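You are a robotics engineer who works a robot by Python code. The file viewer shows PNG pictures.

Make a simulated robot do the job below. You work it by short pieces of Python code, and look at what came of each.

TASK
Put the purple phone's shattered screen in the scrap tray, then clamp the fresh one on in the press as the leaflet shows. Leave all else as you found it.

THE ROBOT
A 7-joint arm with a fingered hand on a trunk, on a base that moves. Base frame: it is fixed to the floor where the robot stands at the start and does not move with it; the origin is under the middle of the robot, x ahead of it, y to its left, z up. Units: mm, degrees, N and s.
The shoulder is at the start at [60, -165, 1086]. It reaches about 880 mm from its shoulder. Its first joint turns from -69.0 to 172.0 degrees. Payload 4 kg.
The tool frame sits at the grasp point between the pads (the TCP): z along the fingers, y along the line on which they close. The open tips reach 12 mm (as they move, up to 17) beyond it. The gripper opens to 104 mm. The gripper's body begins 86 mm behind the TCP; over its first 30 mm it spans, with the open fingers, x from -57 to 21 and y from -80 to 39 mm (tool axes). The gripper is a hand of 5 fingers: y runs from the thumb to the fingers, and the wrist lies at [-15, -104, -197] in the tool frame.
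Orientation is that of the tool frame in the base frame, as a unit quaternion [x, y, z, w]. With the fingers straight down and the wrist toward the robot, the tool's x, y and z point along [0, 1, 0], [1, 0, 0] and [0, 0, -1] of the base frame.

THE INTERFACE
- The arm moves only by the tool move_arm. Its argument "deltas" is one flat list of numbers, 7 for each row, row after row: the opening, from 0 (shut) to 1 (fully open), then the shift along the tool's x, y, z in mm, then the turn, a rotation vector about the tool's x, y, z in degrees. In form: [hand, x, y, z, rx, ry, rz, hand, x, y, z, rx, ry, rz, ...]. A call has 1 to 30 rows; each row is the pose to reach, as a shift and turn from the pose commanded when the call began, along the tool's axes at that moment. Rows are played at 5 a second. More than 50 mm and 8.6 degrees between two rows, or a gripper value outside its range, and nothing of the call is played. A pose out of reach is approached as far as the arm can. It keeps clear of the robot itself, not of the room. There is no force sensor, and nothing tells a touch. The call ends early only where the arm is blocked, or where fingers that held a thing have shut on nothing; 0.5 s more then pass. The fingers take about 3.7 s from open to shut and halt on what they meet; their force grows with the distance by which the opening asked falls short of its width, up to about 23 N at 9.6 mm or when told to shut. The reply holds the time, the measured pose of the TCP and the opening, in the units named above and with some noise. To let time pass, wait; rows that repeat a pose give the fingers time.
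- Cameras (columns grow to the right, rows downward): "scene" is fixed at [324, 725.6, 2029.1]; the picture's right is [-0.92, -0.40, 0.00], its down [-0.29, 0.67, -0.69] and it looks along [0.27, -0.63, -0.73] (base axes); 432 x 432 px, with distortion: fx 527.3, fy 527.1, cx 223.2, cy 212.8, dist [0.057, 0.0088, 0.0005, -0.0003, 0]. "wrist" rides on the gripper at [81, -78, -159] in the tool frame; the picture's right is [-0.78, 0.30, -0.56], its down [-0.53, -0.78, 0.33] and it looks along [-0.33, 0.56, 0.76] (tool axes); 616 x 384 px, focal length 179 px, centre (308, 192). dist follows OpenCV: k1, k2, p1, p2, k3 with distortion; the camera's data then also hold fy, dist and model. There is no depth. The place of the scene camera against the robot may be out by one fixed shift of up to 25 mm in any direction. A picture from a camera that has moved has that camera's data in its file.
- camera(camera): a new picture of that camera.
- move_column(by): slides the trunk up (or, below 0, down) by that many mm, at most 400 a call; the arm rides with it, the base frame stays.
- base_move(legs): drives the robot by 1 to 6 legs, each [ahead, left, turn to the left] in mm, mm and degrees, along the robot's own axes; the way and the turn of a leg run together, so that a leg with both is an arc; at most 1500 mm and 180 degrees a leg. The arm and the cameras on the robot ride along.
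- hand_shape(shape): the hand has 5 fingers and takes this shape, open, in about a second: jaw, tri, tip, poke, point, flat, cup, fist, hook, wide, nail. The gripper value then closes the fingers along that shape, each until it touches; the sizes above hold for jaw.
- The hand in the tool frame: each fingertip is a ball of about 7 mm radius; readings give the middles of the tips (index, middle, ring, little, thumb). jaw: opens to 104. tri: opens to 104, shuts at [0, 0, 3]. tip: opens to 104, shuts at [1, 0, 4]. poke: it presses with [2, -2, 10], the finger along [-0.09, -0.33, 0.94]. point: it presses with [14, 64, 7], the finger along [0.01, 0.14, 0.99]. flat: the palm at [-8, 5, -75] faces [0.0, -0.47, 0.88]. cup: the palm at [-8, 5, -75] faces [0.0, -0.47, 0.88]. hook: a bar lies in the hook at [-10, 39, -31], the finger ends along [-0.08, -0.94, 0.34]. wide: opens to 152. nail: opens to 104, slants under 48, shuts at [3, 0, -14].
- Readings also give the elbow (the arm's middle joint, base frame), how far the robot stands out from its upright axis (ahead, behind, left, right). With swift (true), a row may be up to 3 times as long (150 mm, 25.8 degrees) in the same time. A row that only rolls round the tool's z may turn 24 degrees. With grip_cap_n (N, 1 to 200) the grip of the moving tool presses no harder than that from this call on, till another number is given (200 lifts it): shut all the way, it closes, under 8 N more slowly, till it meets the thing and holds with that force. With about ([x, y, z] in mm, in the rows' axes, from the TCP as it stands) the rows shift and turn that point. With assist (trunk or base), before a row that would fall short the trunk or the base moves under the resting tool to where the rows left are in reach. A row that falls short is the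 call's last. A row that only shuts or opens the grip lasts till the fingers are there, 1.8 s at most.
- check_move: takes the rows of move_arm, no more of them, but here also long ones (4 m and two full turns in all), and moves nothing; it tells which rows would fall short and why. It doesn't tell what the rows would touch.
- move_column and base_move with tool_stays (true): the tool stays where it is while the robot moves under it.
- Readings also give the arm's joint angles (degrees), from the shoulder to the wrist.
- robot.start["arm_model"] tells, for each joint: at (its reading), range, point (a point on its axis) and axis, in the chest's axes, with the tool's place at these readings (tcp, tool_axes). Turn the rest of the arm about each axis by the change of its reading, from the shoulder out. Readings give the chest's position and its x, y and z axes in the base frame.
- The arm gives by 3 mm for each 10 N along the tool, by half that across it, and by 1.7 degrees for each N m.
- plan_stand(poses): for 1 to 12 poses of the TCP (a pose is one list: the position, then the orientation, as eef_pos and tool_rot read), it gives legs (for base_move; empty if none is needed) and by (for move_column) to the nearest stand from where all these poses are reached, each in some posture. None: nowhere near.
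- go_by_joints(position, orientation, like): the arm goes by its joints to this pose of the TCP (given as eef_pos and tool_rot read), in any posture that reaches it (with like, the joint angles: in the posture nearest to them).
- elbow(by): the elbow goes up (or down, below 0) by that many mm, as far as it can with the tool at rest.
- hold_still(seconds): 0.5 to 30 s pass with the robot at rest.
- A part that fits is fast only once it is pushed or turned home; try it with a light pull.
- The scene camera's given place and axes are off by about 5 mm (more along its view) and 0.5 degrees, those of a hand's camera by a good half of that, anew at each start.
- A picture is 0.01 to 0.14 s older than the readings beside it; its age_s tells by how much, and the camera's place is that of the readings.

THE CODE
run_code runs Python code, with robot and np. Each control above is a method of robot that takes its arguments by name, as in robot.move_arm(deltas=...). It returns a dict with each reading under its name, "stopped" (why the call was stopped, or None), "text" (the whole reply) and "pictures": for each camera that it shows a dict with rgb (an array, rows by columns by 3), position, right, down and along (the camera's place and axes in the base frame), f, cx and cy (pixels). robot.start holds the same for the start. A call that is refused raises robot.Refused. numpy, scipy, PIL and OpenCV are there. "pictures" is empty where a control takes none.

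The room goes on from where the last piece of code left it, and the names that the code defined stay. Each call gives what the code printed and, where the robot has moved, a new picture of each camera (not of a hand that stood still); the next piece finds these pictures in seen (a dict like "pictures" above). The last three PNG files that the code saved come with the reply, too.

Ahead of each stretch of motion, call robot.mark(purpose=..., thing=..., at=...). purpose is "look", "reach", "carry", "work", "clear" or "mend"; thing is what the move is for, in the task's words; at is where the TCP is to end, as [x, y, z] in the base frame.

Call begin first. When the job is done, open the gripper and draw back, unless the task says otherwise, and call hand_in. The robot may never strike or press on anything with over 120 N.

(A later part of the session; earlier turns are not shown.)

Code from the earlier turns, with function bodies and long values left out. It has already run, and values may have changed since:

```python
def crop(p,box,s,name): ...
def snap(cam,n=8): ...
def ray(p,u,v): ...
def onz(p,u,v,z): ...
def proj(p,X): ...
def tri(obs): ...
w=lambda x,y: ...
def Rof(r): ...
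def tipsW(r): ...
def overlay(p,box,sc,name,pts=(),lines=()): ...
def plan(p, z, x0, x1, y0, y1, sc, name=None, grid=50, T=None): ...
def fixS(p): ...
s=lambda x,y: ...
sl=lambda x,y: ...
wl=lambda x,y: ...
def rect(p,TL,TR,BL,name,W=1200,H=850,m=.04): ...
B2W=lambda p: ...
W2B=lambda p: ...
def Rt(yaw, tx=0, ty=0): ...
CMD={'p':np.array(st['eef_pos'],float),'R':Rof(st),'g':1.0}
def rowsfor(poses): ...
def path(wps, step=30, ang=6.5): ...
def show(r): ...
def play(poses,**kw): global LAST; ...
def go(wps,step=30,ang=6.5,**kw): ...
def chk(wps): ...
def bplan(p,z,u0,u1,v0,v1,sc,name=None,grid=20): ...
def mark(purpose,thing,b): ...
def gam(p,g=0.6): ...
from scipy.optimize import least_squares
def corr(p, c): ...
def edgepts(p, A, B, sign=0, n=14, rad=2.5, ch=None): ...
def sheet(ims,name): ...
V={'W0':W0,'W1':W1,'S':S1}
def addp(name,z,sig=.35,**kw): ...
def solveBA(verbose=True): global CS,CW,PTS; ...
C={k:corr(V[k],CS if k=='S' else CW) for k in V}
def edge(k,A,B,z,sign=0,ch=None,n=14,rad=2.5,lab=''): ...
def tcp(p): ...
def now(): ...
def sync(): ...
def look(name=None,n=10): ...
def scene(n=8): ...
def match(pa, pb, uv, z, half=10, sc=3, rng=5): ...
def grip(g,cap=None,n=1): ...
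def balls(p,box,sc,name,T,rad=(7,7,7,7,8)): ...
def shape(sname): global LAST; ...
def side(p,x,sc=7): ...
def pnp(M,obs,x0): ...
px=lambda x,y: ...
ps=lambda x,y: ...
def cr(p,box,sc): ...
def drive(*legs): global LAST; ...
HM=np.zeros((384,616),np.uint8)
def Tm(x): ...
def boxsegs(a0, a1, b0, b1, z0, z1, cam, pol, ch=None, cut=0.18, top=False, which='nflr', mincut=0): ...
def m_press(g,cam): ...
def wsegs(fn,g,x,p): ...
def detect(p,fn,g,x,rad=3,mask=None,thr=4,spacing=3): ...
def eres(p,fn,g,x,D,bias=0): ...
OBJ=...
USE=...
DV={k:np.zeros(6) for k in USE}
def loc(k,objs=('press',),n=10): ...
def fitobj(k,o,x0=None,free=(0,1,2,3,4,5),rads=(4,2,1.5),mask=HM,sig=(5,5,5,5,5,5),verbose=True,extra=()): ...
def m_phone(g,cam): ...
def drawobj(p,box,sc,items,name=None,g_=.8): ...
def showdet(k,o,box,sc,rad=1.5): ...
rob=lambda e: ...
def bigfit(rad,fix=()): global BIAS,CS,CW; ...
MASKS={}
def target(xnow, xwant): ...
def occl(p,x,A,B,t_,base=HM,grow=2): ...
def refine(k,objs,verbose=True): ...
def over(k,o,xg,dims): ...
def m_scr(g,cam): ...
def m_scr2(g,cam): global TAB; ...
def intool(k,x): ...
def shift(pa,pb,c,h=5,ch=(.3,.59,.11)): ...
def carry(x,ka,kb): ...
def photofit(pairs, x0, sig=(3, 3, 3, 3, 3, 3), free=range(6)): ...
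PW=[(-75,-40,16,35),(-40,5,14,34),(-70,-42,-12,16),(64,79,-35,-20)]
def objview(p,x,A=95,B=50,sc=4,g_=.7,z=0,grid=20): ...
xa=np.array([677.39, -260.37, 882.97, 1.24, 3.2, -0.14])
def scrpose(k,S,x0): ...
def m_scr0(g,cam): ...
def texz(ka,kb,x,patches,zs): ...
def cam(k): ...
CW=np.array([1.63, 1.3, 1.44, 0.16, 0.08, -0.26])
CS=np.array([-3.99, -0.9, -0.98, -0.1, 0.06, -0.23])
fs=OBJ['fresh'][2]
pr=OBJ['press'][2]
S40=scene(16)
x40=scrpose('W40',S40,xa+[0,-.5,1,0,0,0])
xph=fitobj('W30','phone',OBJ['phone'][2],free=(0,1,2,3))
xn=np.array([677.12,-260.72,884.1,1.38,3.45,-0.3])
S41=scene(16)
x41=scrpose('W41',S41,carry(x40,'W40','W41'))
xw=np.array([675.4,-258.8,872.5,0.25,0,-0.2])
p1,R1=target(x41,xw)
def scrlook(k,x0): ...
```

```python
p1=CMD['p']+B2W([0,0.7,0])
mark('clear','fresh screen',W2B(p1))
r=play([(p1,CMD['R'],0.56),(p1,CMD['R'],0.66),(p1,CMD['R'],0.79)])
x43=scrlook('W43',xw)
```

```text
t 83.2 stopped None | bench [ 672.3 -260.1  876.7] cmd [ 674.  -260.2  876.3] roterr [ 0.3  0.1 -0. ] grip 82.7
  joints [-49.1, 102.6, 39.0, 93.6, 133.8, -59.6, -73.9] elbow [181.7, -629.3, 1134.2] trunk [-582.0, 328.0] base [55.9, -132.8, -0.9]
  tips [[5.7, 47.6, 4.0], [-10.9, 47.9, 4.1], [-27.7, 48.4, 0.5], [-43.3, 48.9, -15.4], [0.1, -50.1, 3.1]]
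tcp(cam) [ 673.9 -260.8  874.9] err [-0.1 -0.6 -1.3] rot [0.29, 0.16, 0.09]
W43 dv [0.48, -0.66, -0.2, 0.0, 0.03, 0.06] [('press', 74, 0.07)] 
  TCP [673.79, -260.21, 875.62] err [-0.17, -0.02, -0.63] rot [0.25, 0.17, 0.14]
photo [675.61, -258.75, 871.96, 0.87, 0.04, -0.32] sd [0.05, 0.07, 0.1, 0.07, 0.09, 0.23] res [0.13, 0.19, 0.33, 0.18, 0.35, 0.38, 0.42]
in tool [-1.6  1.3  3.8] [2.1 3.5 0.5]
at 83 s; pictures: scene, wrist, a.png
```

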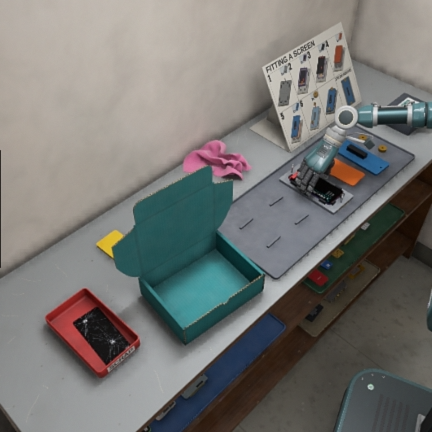

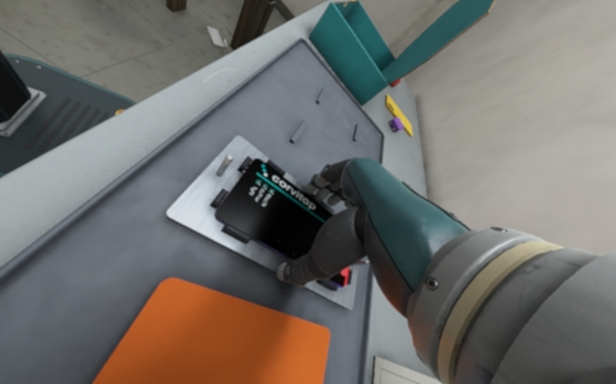

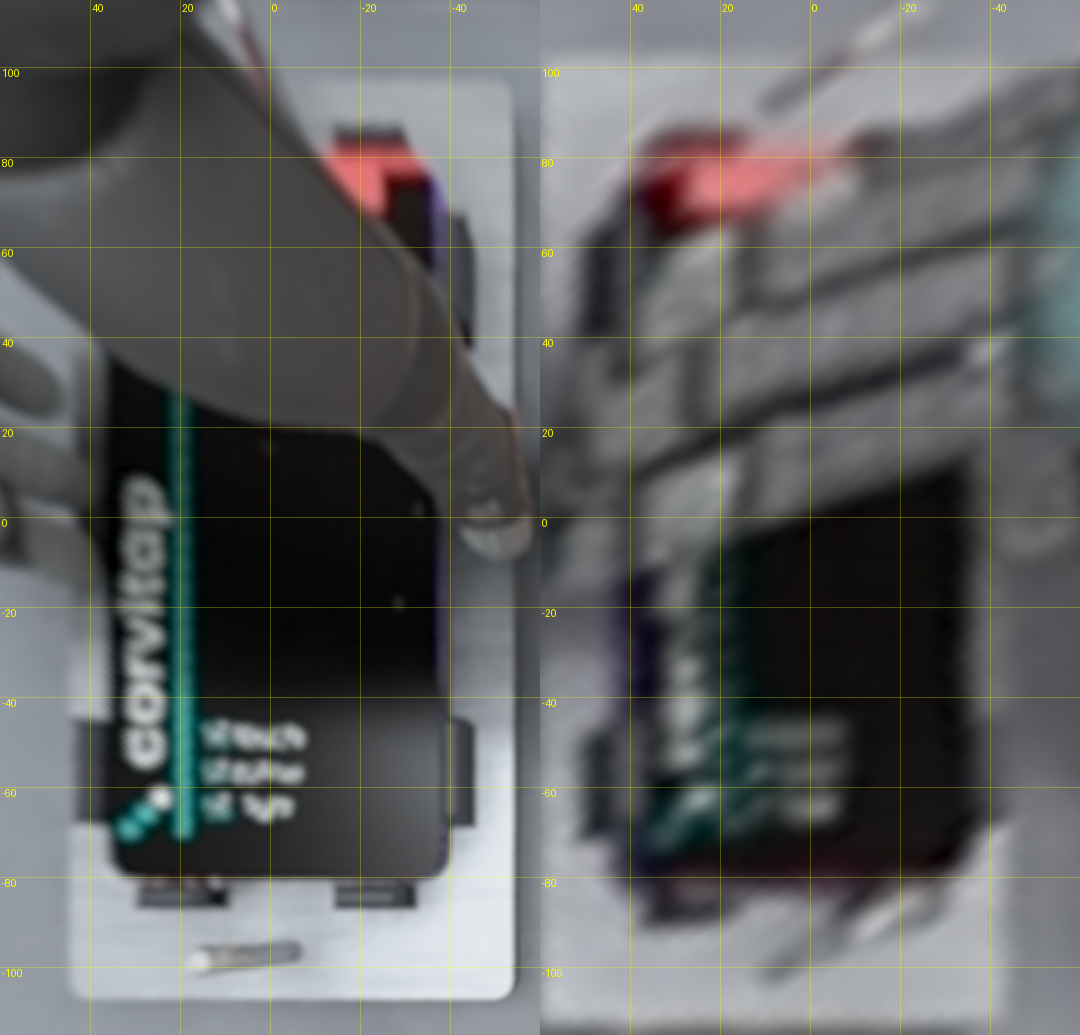

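```python
XS=x43.copy()
def m_pad(g,cam):
    A,B=g; return boxsegs(-A,A,-B,B,0,0,cam,-1,ch=(1,0,0),mincut=12,top=True)
OBJ['pad']=[m_pad,np.array([80.5,36.5]),np.array([676,-377,862,2.6,0,0])]
def fitmulti(o,views,rads=(3,1.5,1.5),free=(0,1,2,3),geo=True):
    fn,g,x=OBJ[o]; g=g.copy(); x=x.copy(); fr=list(free); n=len(g) if geo else 0
    for rad in rads:
        Ds=[detect(p,fn,g,x,rad=rad if m is not None else min(rad,1.5),mask=m,thr=3) for p,m in views]
        def f(d):
            z=x.copy(); z[fr]+=d[n:]; gg=g+(d[:n] if geo else 0)
            return np.concatenate([rob(eres(p,fn,gg,z,D,-.1)/.25) for (p,m),D in zip(views,Ds)]+[d/4])
        so=least_squares(f,np.zeros(n+len(fr))); 
        if geo: g=g+so.x[:n]
        x[fr]+=so.x[n:]
    print(o,g.round(2).tolist(),x.round(2).tolist(),'sd',np.sqrt(np.diag(np.linalg.inv(so.jac.T@so.jac))).round(2).tolist(),[(len(D),round(float(np.median(np.abs(eres(p,fn,g,x,D,-.1)))),2)) for (p,m),D in zip(views,Ds)]); return g,x
OBJ['pad'][1:]=fitmulti('pad',[(C['W26'],HM),(C['W40'],HM),(C['W43'],HM),(C['S0'],None),(C['S'],None)])
xo=OBJ['pad'][2]
sheet([objview(C[k],xo,100,55,sc=4,g_=.8) for k in('W26','S','W0')],'a.png')
crop(gam(C['S'],.7),(305,125,400,195),14,'b.png')
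```

```text
pad [80.35, 37.22] [675.86, -376.58, 863.65, 3.27, 0.0, 0.0] sd [0.08, 0.15, 0.08, 0.15, 0.17, 0.03] [(64, 0.01), (62, 0.09), (55, 0.0), (32, 0.01), (32, 0.01)]
at 83 s; pictures: a.png, b.png
```

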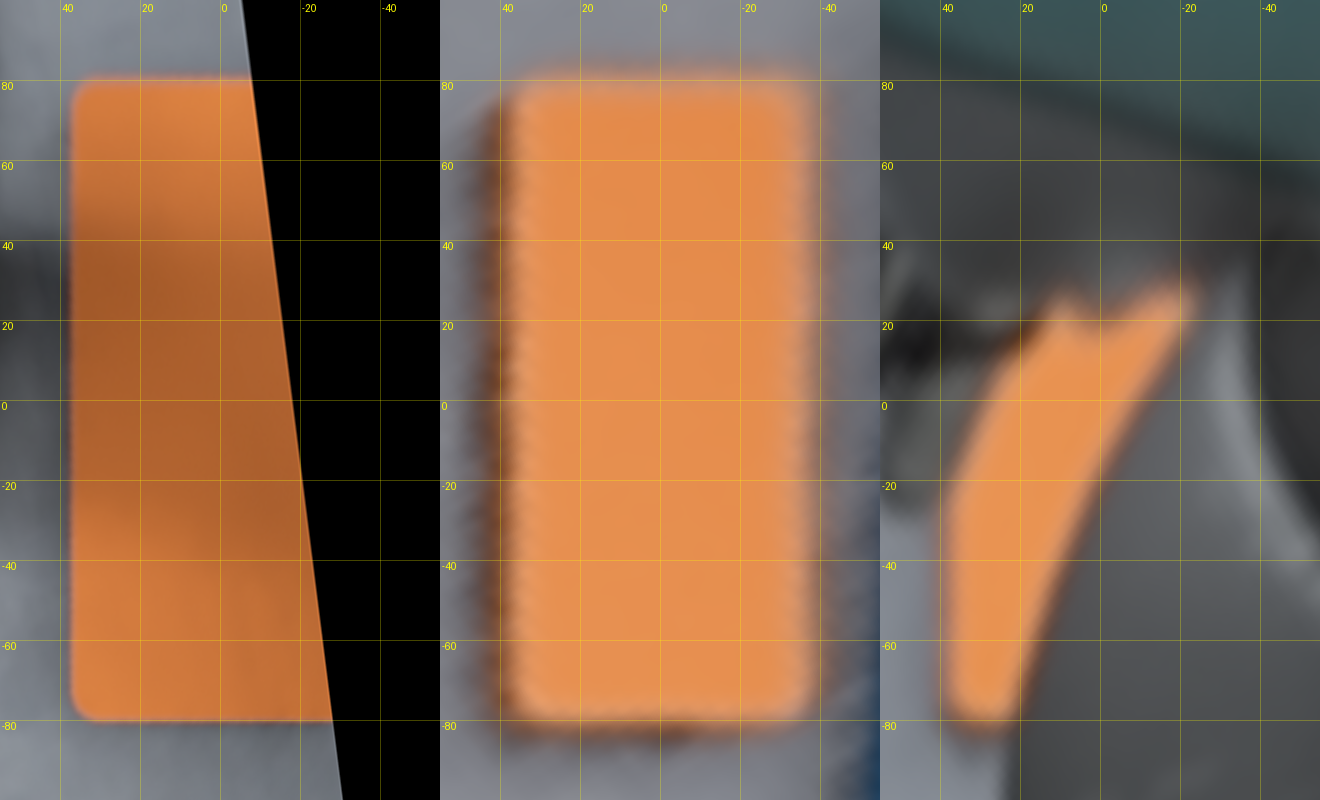

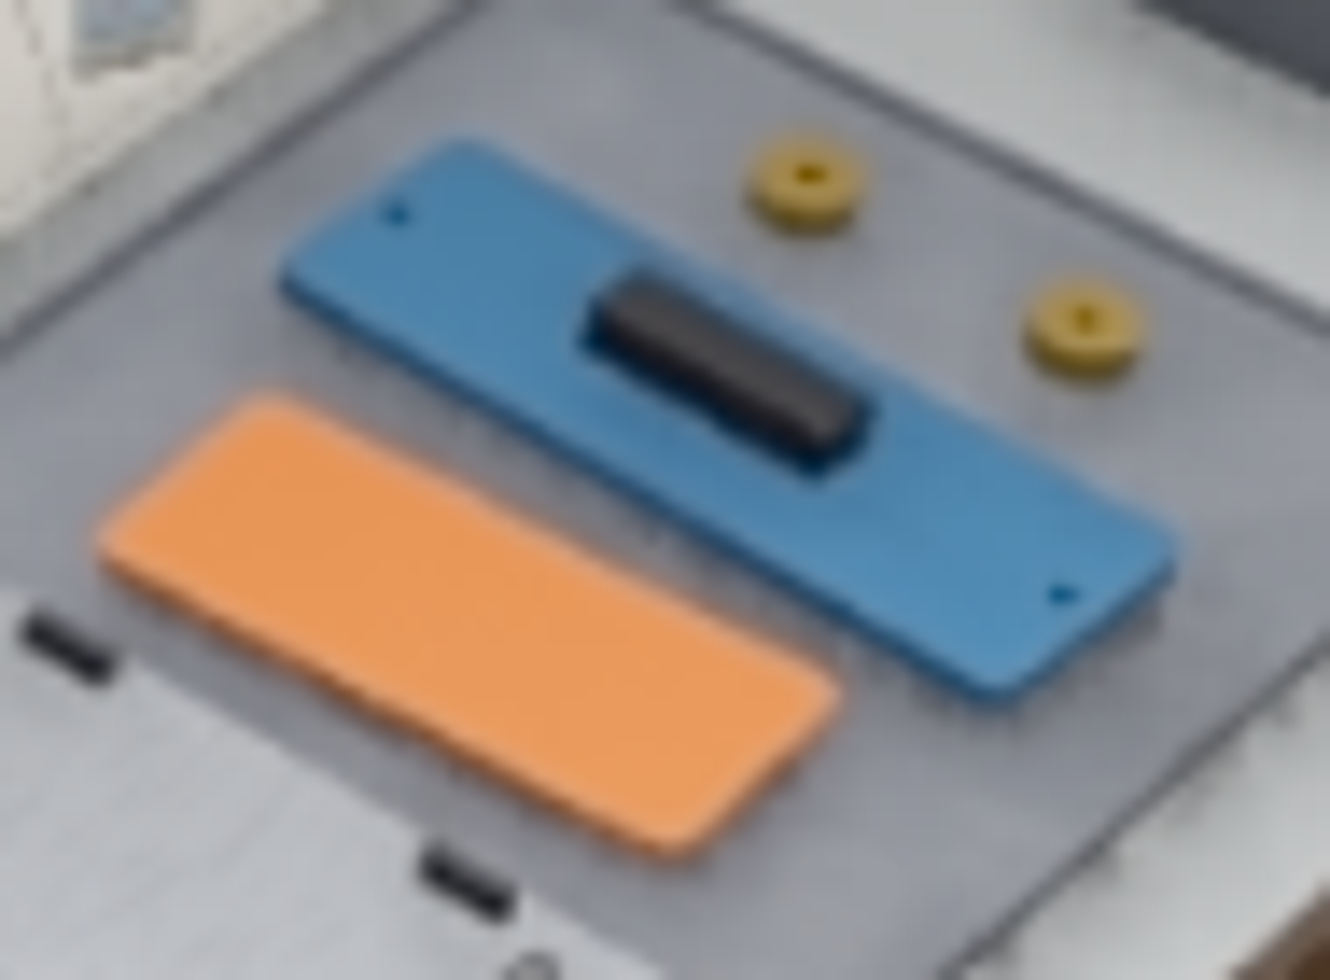

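```python
Rg=Rt(90+xo[3]+0.7,-1.0,3); tg=np.array([xo[0]-1.3,xo[1]-1.4,866.3])
mark('reach','orange pad',tg)
b=W2B(CMD['p'])
r=go([(B2W(b+[0,0,17]),None,0.8,9),(B2W([674,-290,899]),None,0.81,30),(B2W(tg+[0,14,25]),Rg,0.81,26),(B2W(tg+[0,0,16]),Rg,0.81,10),(B2W(tg),Rg,0.79,5.5)],ang=3)
look('W44'); refine('W44',['press']); xq=fitobj('W44','pad',free=(0,1,2,3)); intool('W44',xq)
crop(gam(C['W44'],.8),(0,0,616,384),2.4,'c.png')
```

```text
t 86.1 stopped None | bench [ 674.9 -379.3  867.4] cmd [ 674.6 -378.   866.3] roterr [ 0.1  0.  -0.1] grip 81.1
  joints [-49.6, 100.4, 36.6, 74.8, 138.7, -78.8, -89.1] elbow [174.3, -632.2, 1118.1] trunk [-582.0, 328.0] base [55.9, -132.8, -0.9]
  tips [[5.7, 47.6, 4.0], [-10.9, 47.9, 4.1], [-27.7, 48.4, 0.5], [-42.3, 47.7, -15.3], [0.1, -48.6, 2.6]]
tcp(cam) [ 675.2 -377.9  866.4] err [0.7 0.1 0.1] rot [0.03, 0.0, 0.06]
W44 dv [0.23, 0.06, 0.29, -0.03, -0.02, 0.03] [('press', 46, 0.19)] 
  TCP [675.5, -377.78, 866.2] err [0.93, 0.2, -0.1] rot [0.06, 0.03, 0.1]
pad [676.02, -375.99, 862.65, 3.42, 0.0, 0.0] sd [0.07, 0.12, 0.22, 0.11] n [42] med 0.05
in tool [-0.8  1.7  3.5] [ 0.9 -3.   0.4]
at 86 s; pictures: scene, wrist, c.png
```

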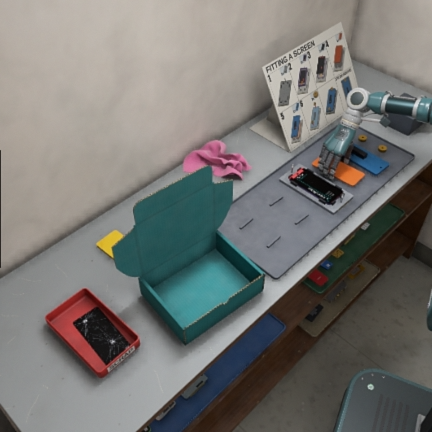

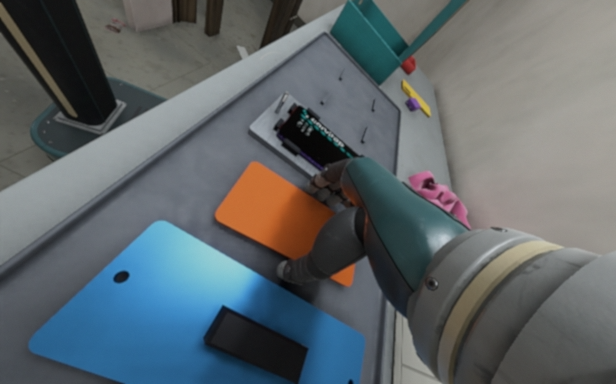

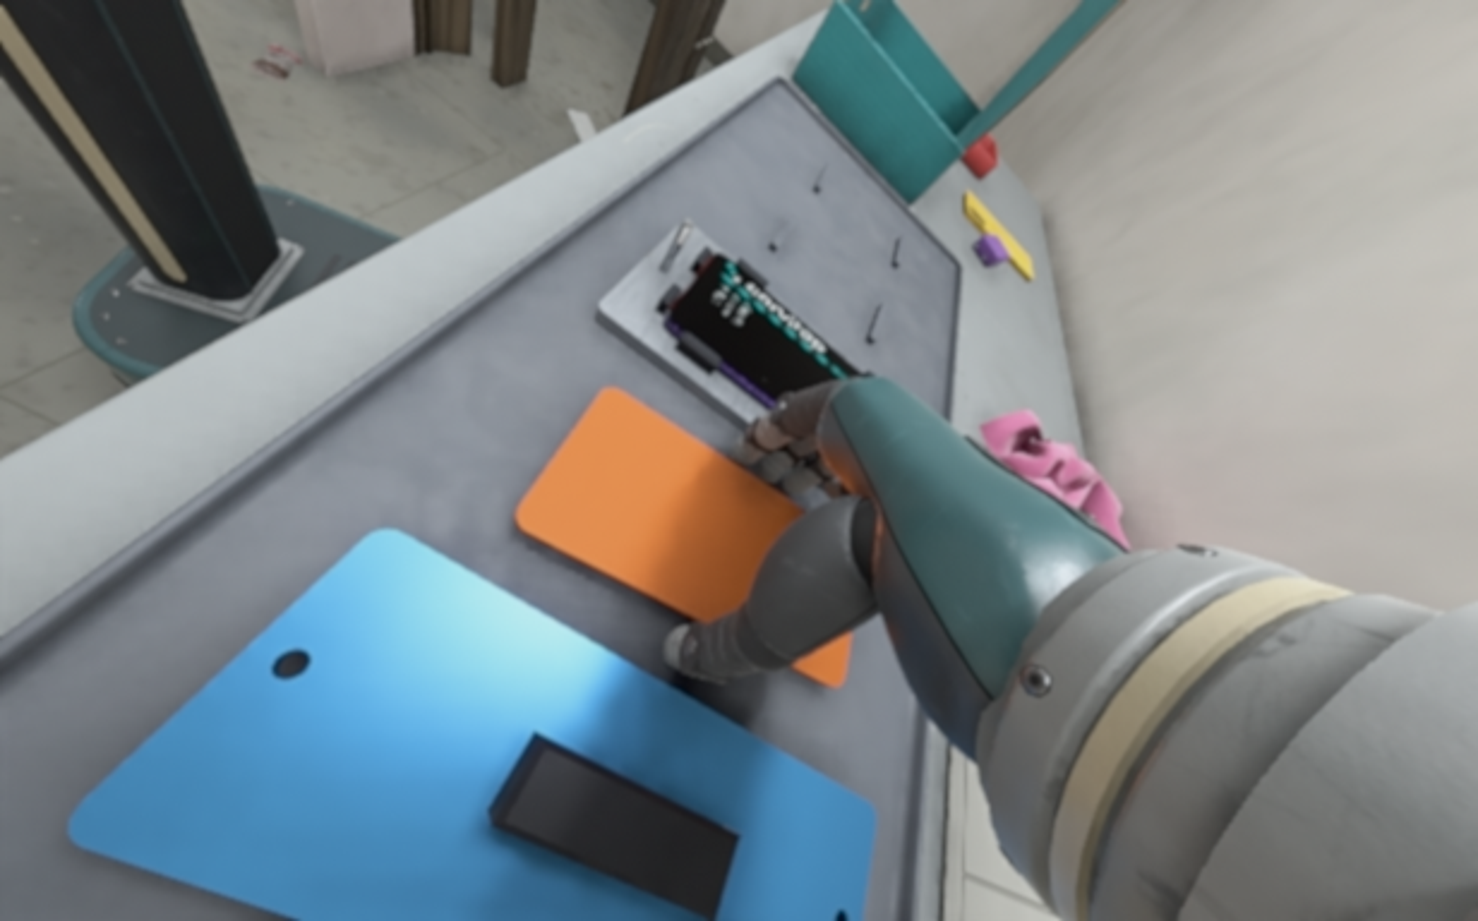

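```python
OBJ['pad'][1:]=fitmulti('pad',[(C['W26'],HM),(C['W40'],HM),(C['W43'],HM),(C['W44'],HM),(C['S0'],None),(C['S'],None)]); xo=OBJ['pad'][2]
r=grip(0.56,12)
look('W45'); xq=fitobj('W45','pad'); intool('W45',xq)
if 62<r['grip_width']<73:
    mark('carry','orange pad',[674,-260,880])
    r=go([(CMD['p']+[0,0,4],None,None,2),(CMD['p']+[0,0,11],None,None,3.5)])
    look('W46'); refine('W46',['press']); xq=fitobj('W46','pad',xq+[0,0,10.5,0,0,0]); intool('W46',xq)
    sheet([drawobj(C[k],(200,150,375,310),4,[('pad',xq,(0,255,0))]*(k=='W46'),g_=.8) for k in ('W45','W46')],'a.png')
```

```text
pad [80.32, 37.23] [675.84, -376.59, 863.69, 3.28, 0.0, 0.0] sd [0.05, 0.03, 0.05, 0.04, 0.1, 0.03] [(64, 0.05), (62, 0.09), (55, 0.01), (42, 0.01), (32, 0.0), (32, 0.0)]
t 87.1 stopped None | bench [ 674.9 -379.5  867.4] cmd [ 674.6 -378.   866.3] roterr [0.1 0.2 0.2] grip 73.4
  joints [-49.6, 100.4, 36.6, 74.8, 138.6, -78.9, -89.1] elbow [173.1, -630.2, 1121.5] trunk [-582.0, 328.0] base [55.9, -132.8, -0.9]
  tips [[6.2, 42.6, 4.6], [-10.6, 43.4, 3.8], [-27.5, 42.1, -0.1], [-42.6, 41.7, -11.9], [1.1, -42.2, 4.3]]
tcp(cam) [ 675.2 -378.1  866.5] err [ 0.6 -0.1  0.2] rot [0.05, 0.01, 0.06]
pad [675.65, -375.62, 862.96, 2.98, 0.01, -0.03] sd [0.14, 0.39, 0.71, 0.25, 0.86, 0.97] n [41] med 0.05
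in tool [-0.8  2.4  3.5] [ 1.  -3.   0.9]
at 87 s; pictures: scene, wrist
```

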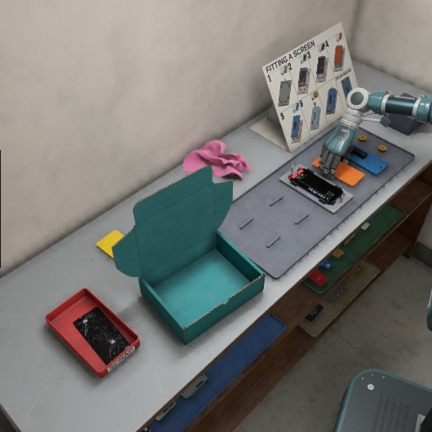

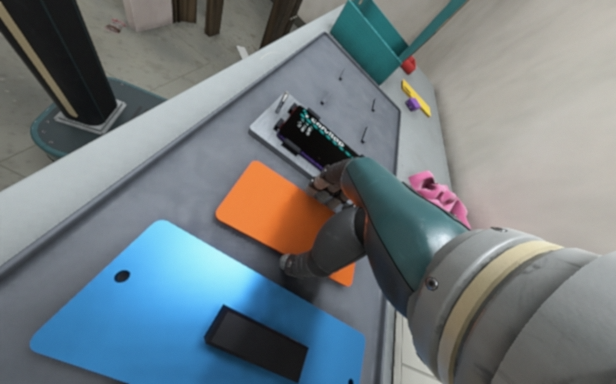

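```python
mark('carry','orange pad',[674,-260,880])
r=go([(CMD['p']+[0,0,4],None,None,2),(CMD['p']+[0,0,11],None,None,3.5)])
look('W46'); refine('W46',['press']); xq=fitobj('W46','pad',xq+[0,0,10.5,0,0,0]); intool('W46',xq)
sheet([drawobj(C[k],(200,150,375,310),4,[('pad',xq,(0,255,0))]*(k=='W46'),g_=.8) for k in ('W45','W46')],'a.png')
```

```text
t 88.2 stopped None | bench [ 673.5 -377.7  877.3] cmd [ 674.6 -378.   877.3] roterr [ 0.1 -0.1  0. ] grip 73.3
  joints [-48.0, 100.0, 36.9, 75.2, 137.9, -80.1, -87.7] elbow [170.8, -631.4, 1124.6] trunk [-582.0, 328.0] base [55.9, -132.8, -0.9]
  tips [[6.2, 42.6, 4.6], [-10.6, 43.4, 3.8], [-27.5, 42.1, -0.1], [-42.6, 41.7, -11.9], [1.1, -42.2, 4.3]]
tcp(cam) [ 675.9 -377.5  876.6] err [ 1.3  0.5 -0.7] rot [0.06, -0.05, 0.06]
W46 dv [-0.32, -0.55, -0.18, 0.0, -0.04, 0.05] [('press', 44, 0.13)] 
  TCP [675.12, -377.38, 876.73] err [0.55, 0.61, -0.57] rot [0.06, 0.01, 0.08]
pad [675.53, -374.85, 872.94, 2.86, -0.05, 0.67] sd [0.15, 0.38, 0.71, 0.26, 0.86, 0.98] n [42] med 0.05
in tool [-0.8  2.4  3.8] [ 0.2 -3.1  1. ]
at 88 s; pictures: scene, wrist, a.png
```

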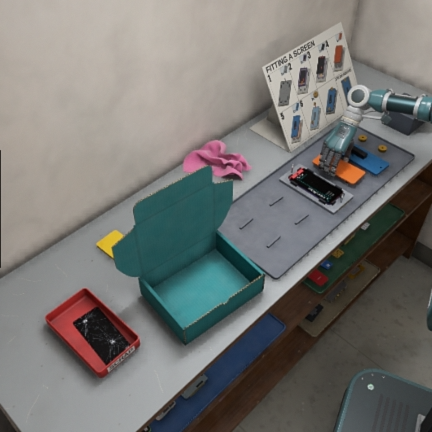

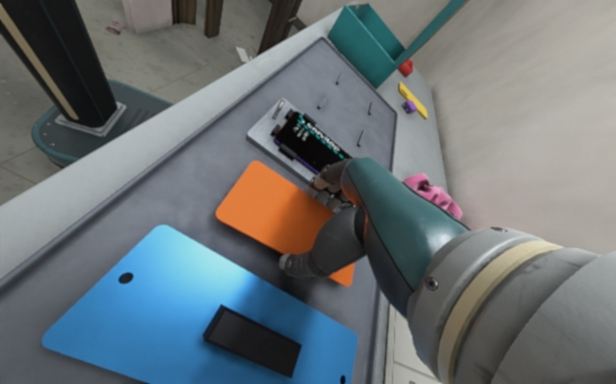

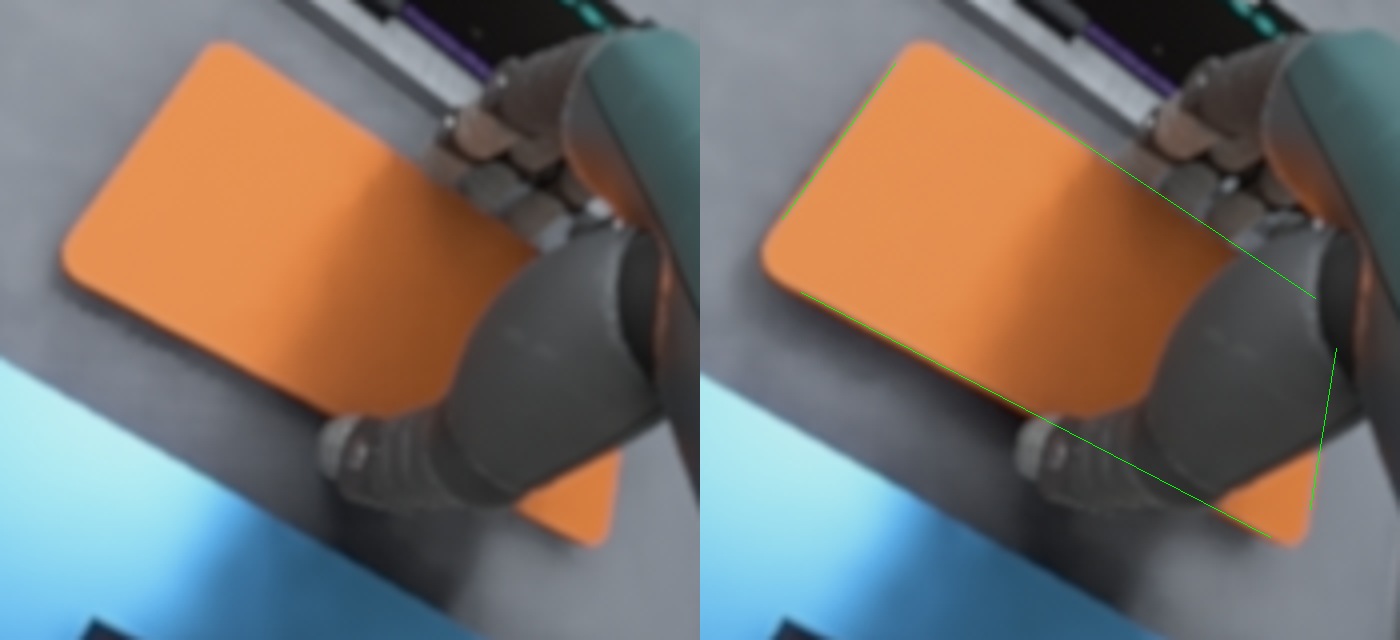

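```python
xw=np.array([675.5,-258.7,882,0.4,0,0]); p1,R1=target(np.r_[xq[:4],0,0.3],xw); b=W2B(p1)
r=go([(B2W([b[0],-374,889]),None,None,7),(B2W([b[0],-345,892]),None,None,16),(B2W([b[0],-275,891]),R1,None,24),(B2W([b[0],b[1],889.5]),R1,None,14),(p1,R1,None,5)])
look('W47'); MASKS['W47','press']=occl(C['W47'],xw,81.5,37.8,5,grow=3)|occl(C['W47'],xph,81.5,37.8,3,grow=3); refine('W47',['press'])
print(carry(xq,'W46','W47')); S47=scene(16)
ms=np.ones((432,432),np.uint8); ms[180:205,318:350]=0; ms[168:182,286:298]=0
xq2=fitobj('W47','pad',xw,extra=[(S47,ms,1)]); intool('W47',xq2)
drawobj(C['W47'],(160,110,410,340),5,[('pad',xq2,(0,255,0))],'a.png');
```

```text
t 90.4 stopped None | bench [ 673.  -261.6  886.8] cmd [ 674.4 -261.8  886.4] roterr [-0.1  0.2 -0.3] grip 73.3
  joints [-49.2, 107.5, 37.1, 88.3, 140.1, -65.2, -73.8] elbow [203.1, -619.3, 1150.1] trunk [-582.0, 328.0] base [55.9, -132.8, -0.9]
  tips [[6.2, 42.6, 4.6], [-10.6, 43.4, 3.8], [-27.5, 42.1, -0.1], [-42.6, 41.7, -11.9], [1.1, -42.2, 4.3]]
tcp(cam) [ 673.3 -261.6  886.5] err [-1.1  0.2  0.1] rot [-0.24, 0.06, -0.24]
W47 dv [-0.02, -0.17, 0.5, -0.03, 0.02, 0.14] [('press', 70, 0.06)] 
  TCP [673.38, -261.25, 886.16] err [-1.02, 0.5, -0.22] rot [-0.28, 0.12, -0.11]
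[ 673.9 -258.7  882.4    0.6    0.1    0.7]
pad [673.87, -259.02, 882.62, 0.47, -0.02, 1.06] sd [0.08, 0.12, 0.19, 0.13, 0.21, 0.28] n [42, 17] med 0.05
in tool [-0.7  2.2  3.5] [-0.1 -3.2  1.1]
at 90 s; pictures: scene, wrist, a.png
```

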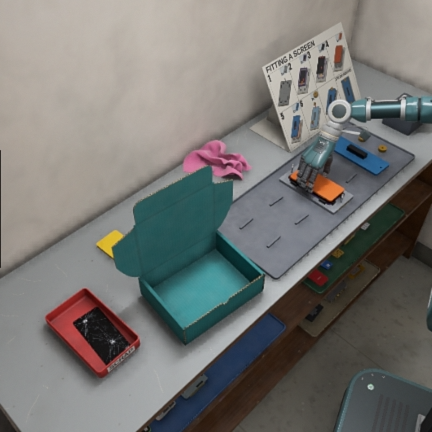

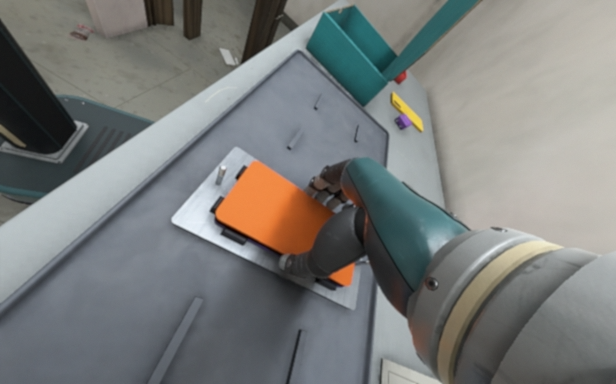

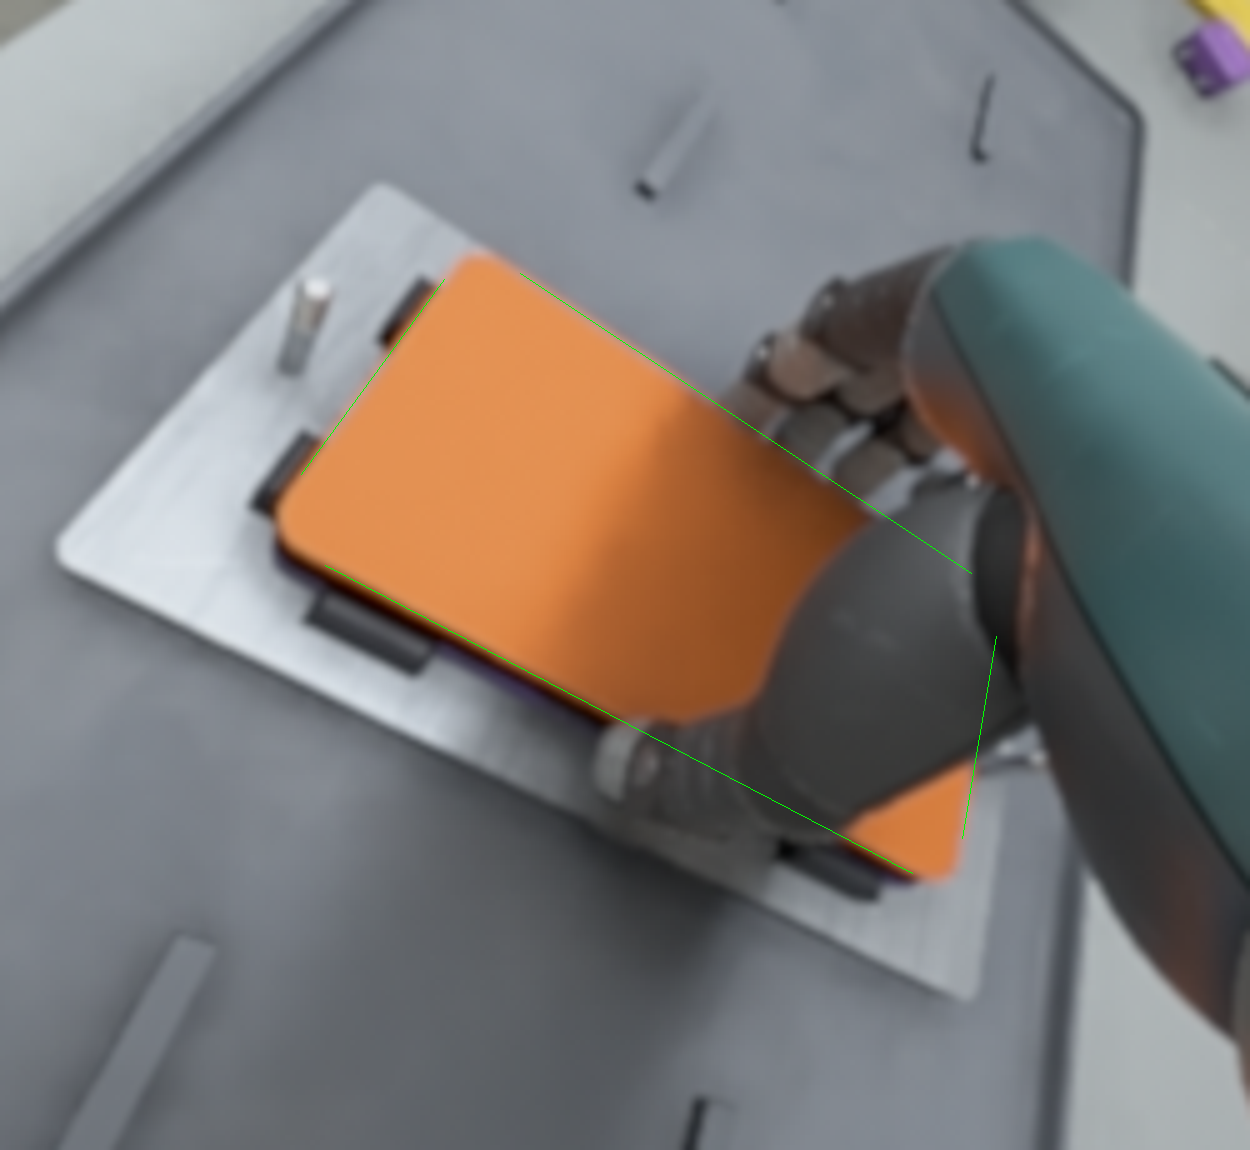

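```python
xw=np.array([675.3,-258.8,876.2,0.4,0,0.2]); p1,R1=target(xq2,xw)
r=go([(p1+[0,0,3],R1,None,4),(p1,R1,None,3)])
def padlook(k):
    look(k); MASKS[k,'press']=occl(C[k],xw,81.5,37.8,5,grow=3)|occl(C[k],xph,81.5,37.8,3,grow=3); refine(k,['press']); S=scene(16)
    x=fitobj(k,'pad',xw,extra=[(S,ms,1)]); intool(k,x); return x
xq=padlook('W48')
if np.hypot(*(xq[:2]-[675.4,-258.8]))<1.1 and xq[2]<877.8:
    mark('clear','orange pad',W2B(p1))
    r=play([(p1,R1,0.68),(p1,R1,0.79)])
    xq=padlook('W49')
    drawobj(C['W49'],(160,110,410,340),5,[('pad',xq,(0,255,0))],'a.png')
```

```text
t 91.0 stopped None | bench [ 675.3 -260.4  880. ] cmd [ 675.8 -261.5  880. ] roterr [-0.2  0.1 -0.3] grip 73.3
  joints [-50.1, 108.5, 36.9, 87.9, 140.0, -64.5, -73.8] elbow [208.5, -617.0, 1151.7] trunk [-582.0, 328.0] base [55.9, -132.8, -0.9]
  tips [[6.2, 42.6, 4.6], [-10.6, 43.4, 3.8], [-27.5, 42.1, -0.1], [-42.6, 41.7, -11.9], [1.1, -42.2, 4.3]]
tcp(cam) [ 674.9 -260.2  879.8] err [-0.9  1.3 -0.2] rot [-0.08, 0.18, -0.24]
W48 dv [0.71, 0.17, -0.17, -0.04, 0.04, 0.12] [('press', 71, 0.06)] 
  TCP [675.63, -260.31, 880.25] err [-0.21, 1.17, 0.25] rot [-0.11, 0.2, -0.11]
pad [676.17, -258.06, 876.6, 0.64, 0.72, 0.12] sd [0.12, 0.13, 0.23, 0.13, 0.24, 0.34] n [42, 17] med 0.16
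in tool [-0.8  2.2  3.6] [-0.2 -2.5  0.9]
t 92.5 stopped None | bench [ 675.1 -260.2  880.1] cmd [ 675.8 -261.5  880. ] roterr [-0.2  0.1 -0.3] grip 84.1
  joints [-50.1, 108.5, 36.9, 88.0, 140.0, -64.5, -73.8] elbow [208.5, -617.0, 1151.7] trunk [-582.0, 328.0] base [55.9, -132.8, -0.9]
  tips [[6.0, 46.6, 3.9], [-11.0, 48.2, 3.8], [-28.2, 48.4, 0.3], [-41.3, 46.1, -13.9], [0.0, -47.9, 3.1]]
tcp(cam) [ 674.8 -260.2  879.9] err [-1.   1.3 -0.1] rot [-0.09, 0.17, -0.26]
W49 dv [0.75, 0.16, -0.1, -0.03, 0.04, 0.11] [('press', 71, 0.07)] 
  TCP [675.53, -260.18, 880.35] err [-0.3, 1.3, 0.36] rot [-0.13, 0.2, -0.15]
pad [676.13, -258.12, 875.36, 0.99, 0.38, 0.27] sd [0.12, 0.13, 0.22, 0.13, 0.25, 0.33] n [42, 17] med 0.16
in tool [-0.9  2.   4.9] [-0.3 -2.9  0.5]
at 93 s; pictures: scene, wrist, a.png
```

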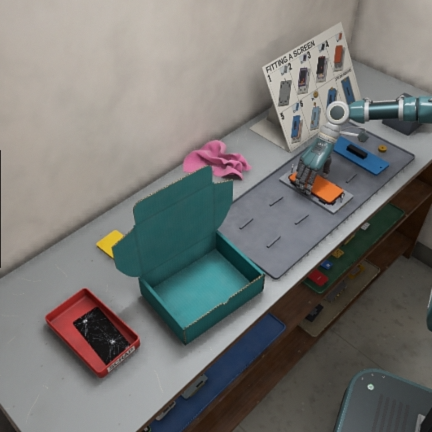

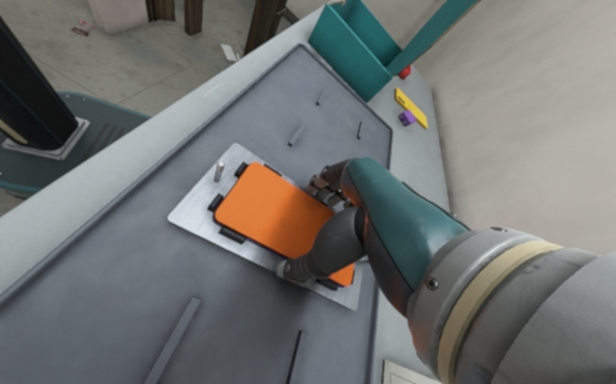

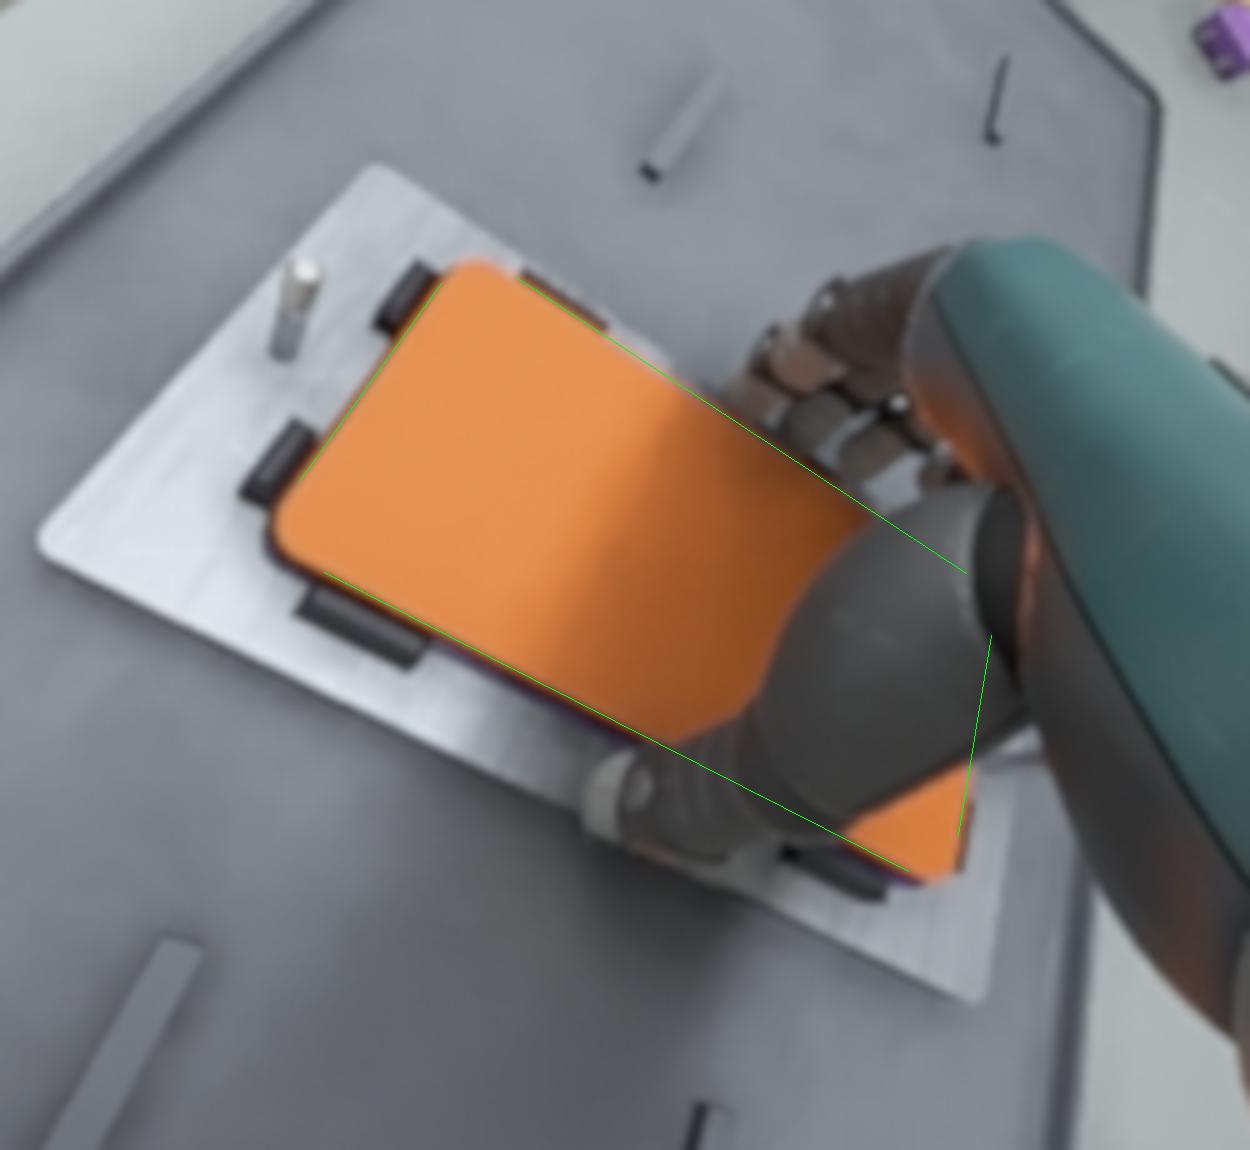

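```python
XPAD=xq.copy()
xb=np.array([678,-483.5,865,-1.8,0,0])
sheet([objview(C[k],xb,120,55,sc=4.2,g_=.7,grid=10) for k in('W44','W46','S')],'a.png')
def studview(k,a,sc=9):
    t,R=Tm(pr); c=t+R@[a,0,0]; o=W2B(C[k]['position'])-c; n=o[:2]/np.linalg.norm(o[:2]); e=np.array([n[1],-n[0],0])
    return plan(gam(C[k],.9),0,-12,48,-10,10,sc,None,10,T=lambda P:B2W(c+P[:,1:2]*e+P[:,0:1]*np.array([0,0,1.])))
for k in ('W21','W26','W30','W43','W44','W1','W0'): C[k]=cam(k)
sheet([studview(k,-97.3) for k in ('W0','W1','W21','W26','W30','W43','W44','S')],'b.png')
sheet([studview(k,97.3) for k in ('W0','W21','W26','W40','W43','W49','S')],'c.png')
```

```text
at 93 s; pictures: a.png, b.png, c.png
```

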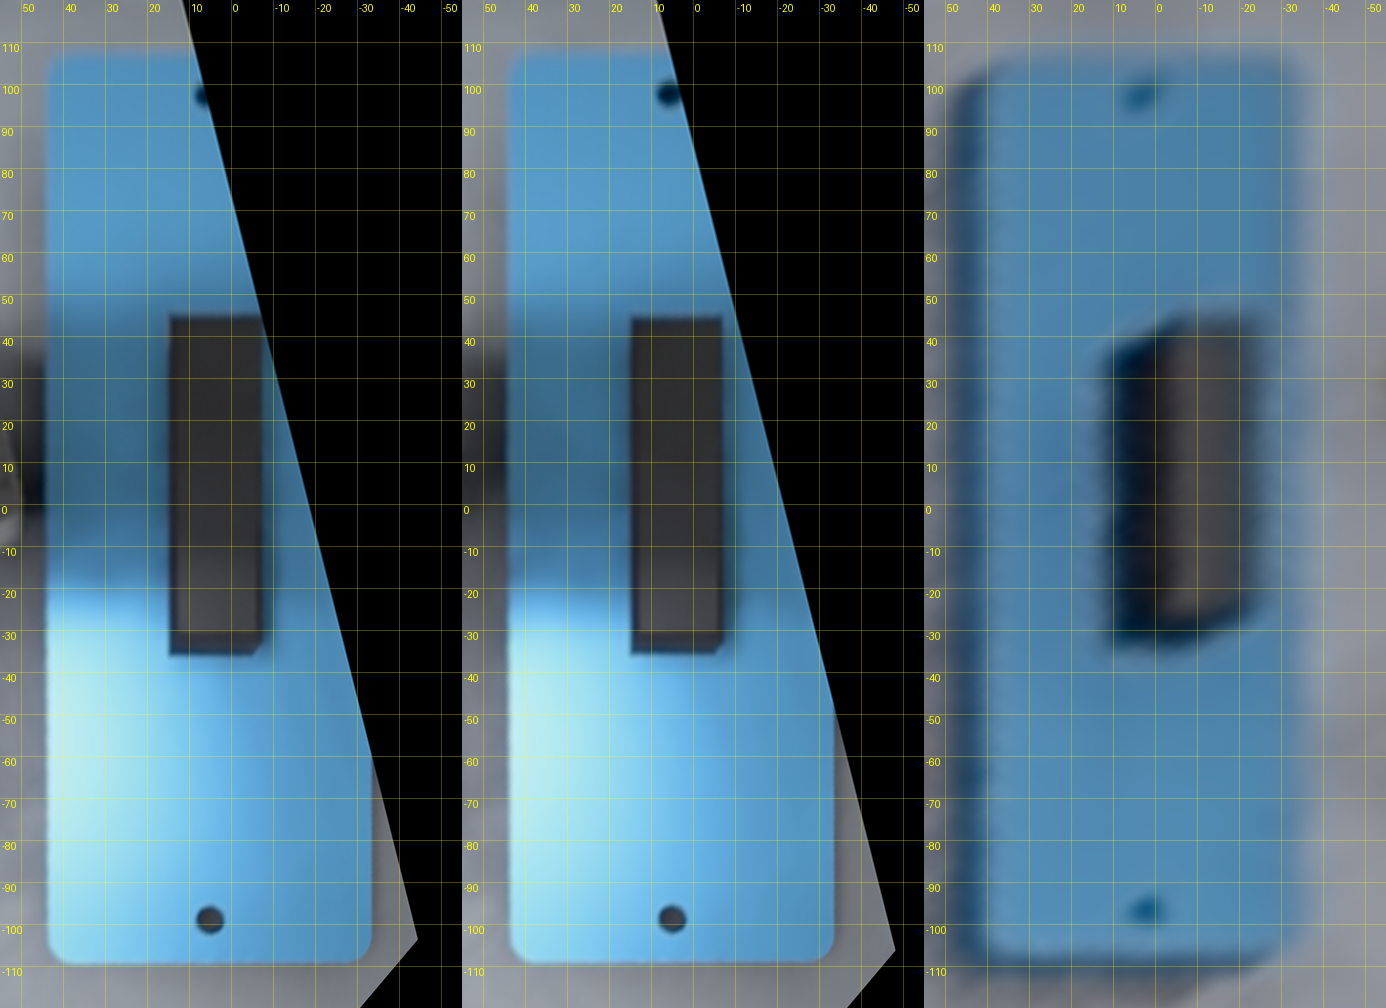

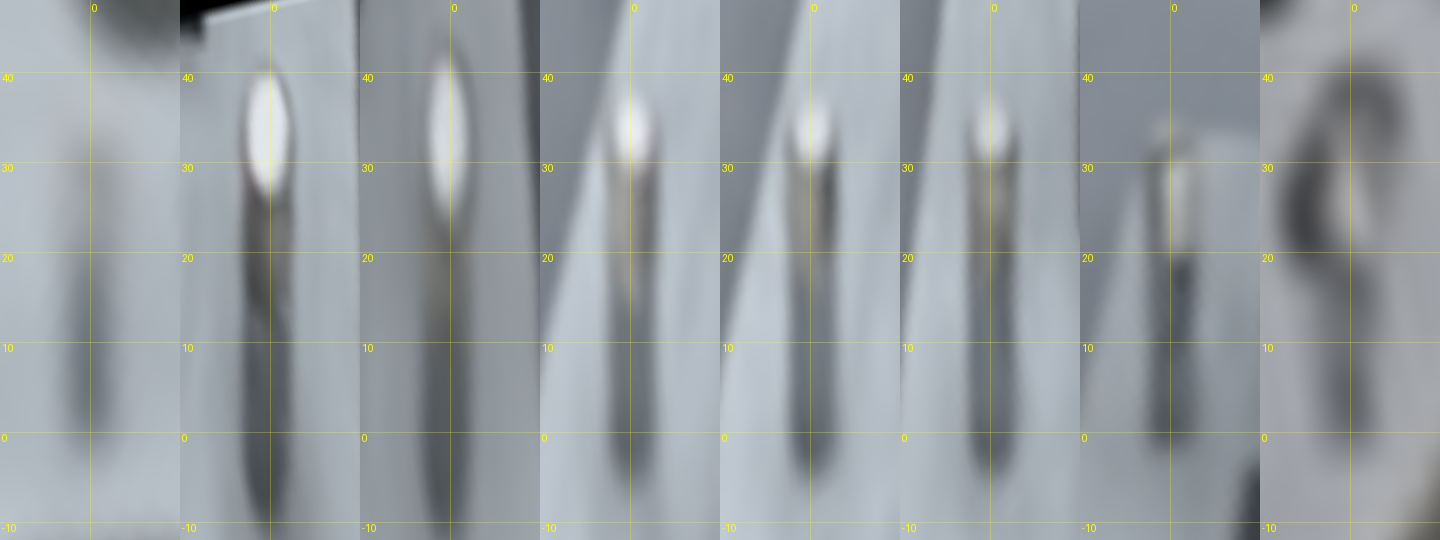

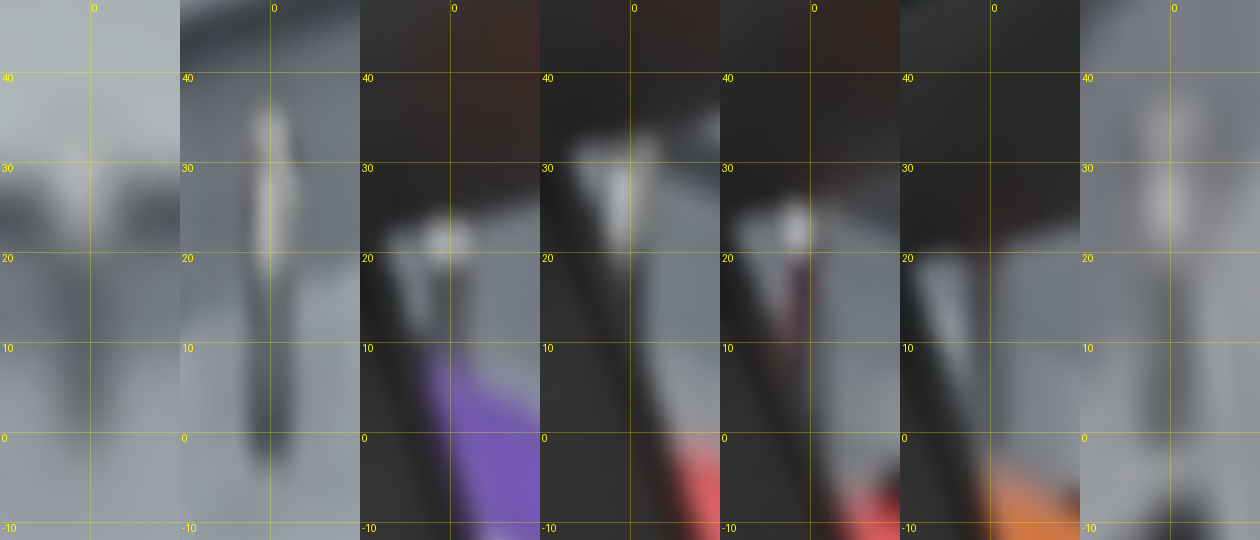

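```python
def circ(a,b,z,rad,pol,n=12,ch=None,angs=None):
    o=[]
    for t in (np.arange(n)*2*np.pi/n if angs is None else angs):
        c,s_=np.cos(t),np.sin(t); o.append(([a+rad*c+.4*s_,b+rad*s_-.4*c,z],[a+rad*c-.4*s_,b+rad*s_+.4*c,z],[c,s_,0],pol,ch))
    return o
BL=(-.1,.35,.75)
def m_blue(g,cam):
    A,B,ha,hb,hh,hr=g
    o=boxsegs(-A,A,-B,B,0,0,cam,-1,ch=BL,mincut=9,top=True)+boxsegs(-ha,ha,-hb,hb,0,hh,cam,1,cut=.15)
    return o+circ(-97.3,0,0,hr,1)+circ(97.3,0,0,hr,1)
OBJ['blue']=[m_blue,np.array([107,38.2,34.7,10,15,3.4]),np.array([677,-478.3,866.7,-1.7,0,0])]
OBJ['blue'][1:]=fitmulti('blue',[(C['W44'],HM),(C['W46'],HM),(C['S'],None)]); xb=OBJ['blue'][2]
drawobj(C['W46'],(20,210,380,384),3.9,[('blue',xb,(255,255,0))],'a.png')
drawobj(C['S'],(315,125,400,185),14,[('blue',xb,(255,255,0))],'b.png')
chk([(B2W([674,-262,900]),None,.7),(B2W([672,-480,905]),Rt(88.3,0,2),.35),(B2W([672,-480,879]),Rt(88.3,0,2),.35)])
```

```text
blue [107.32, 38.14, 34.96, 9.89, 14.93, 3.34] [676.73, -478.25, 867.04, -1.77, 0.0, 0.0] sd [0.05, 0.03, 0.06, 0.03, 0.16, 0.03, 0.03, 0.02, 0.09, 0.02] [(132, 0.19), (140, 0.11), (64, 0.2)]
every row is in reach
fingertips at the last pose, as now bent (base frame): [[463.0, -646.0, 876.0], [479.0, -652.0, 875.0], [495.0, -657.0, 879.0], [508.0, -666.0, 892.0], [432.0, -736.0, 877.0]]
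at 93 s; pictures: scene, wrist, a.png, b.png
```

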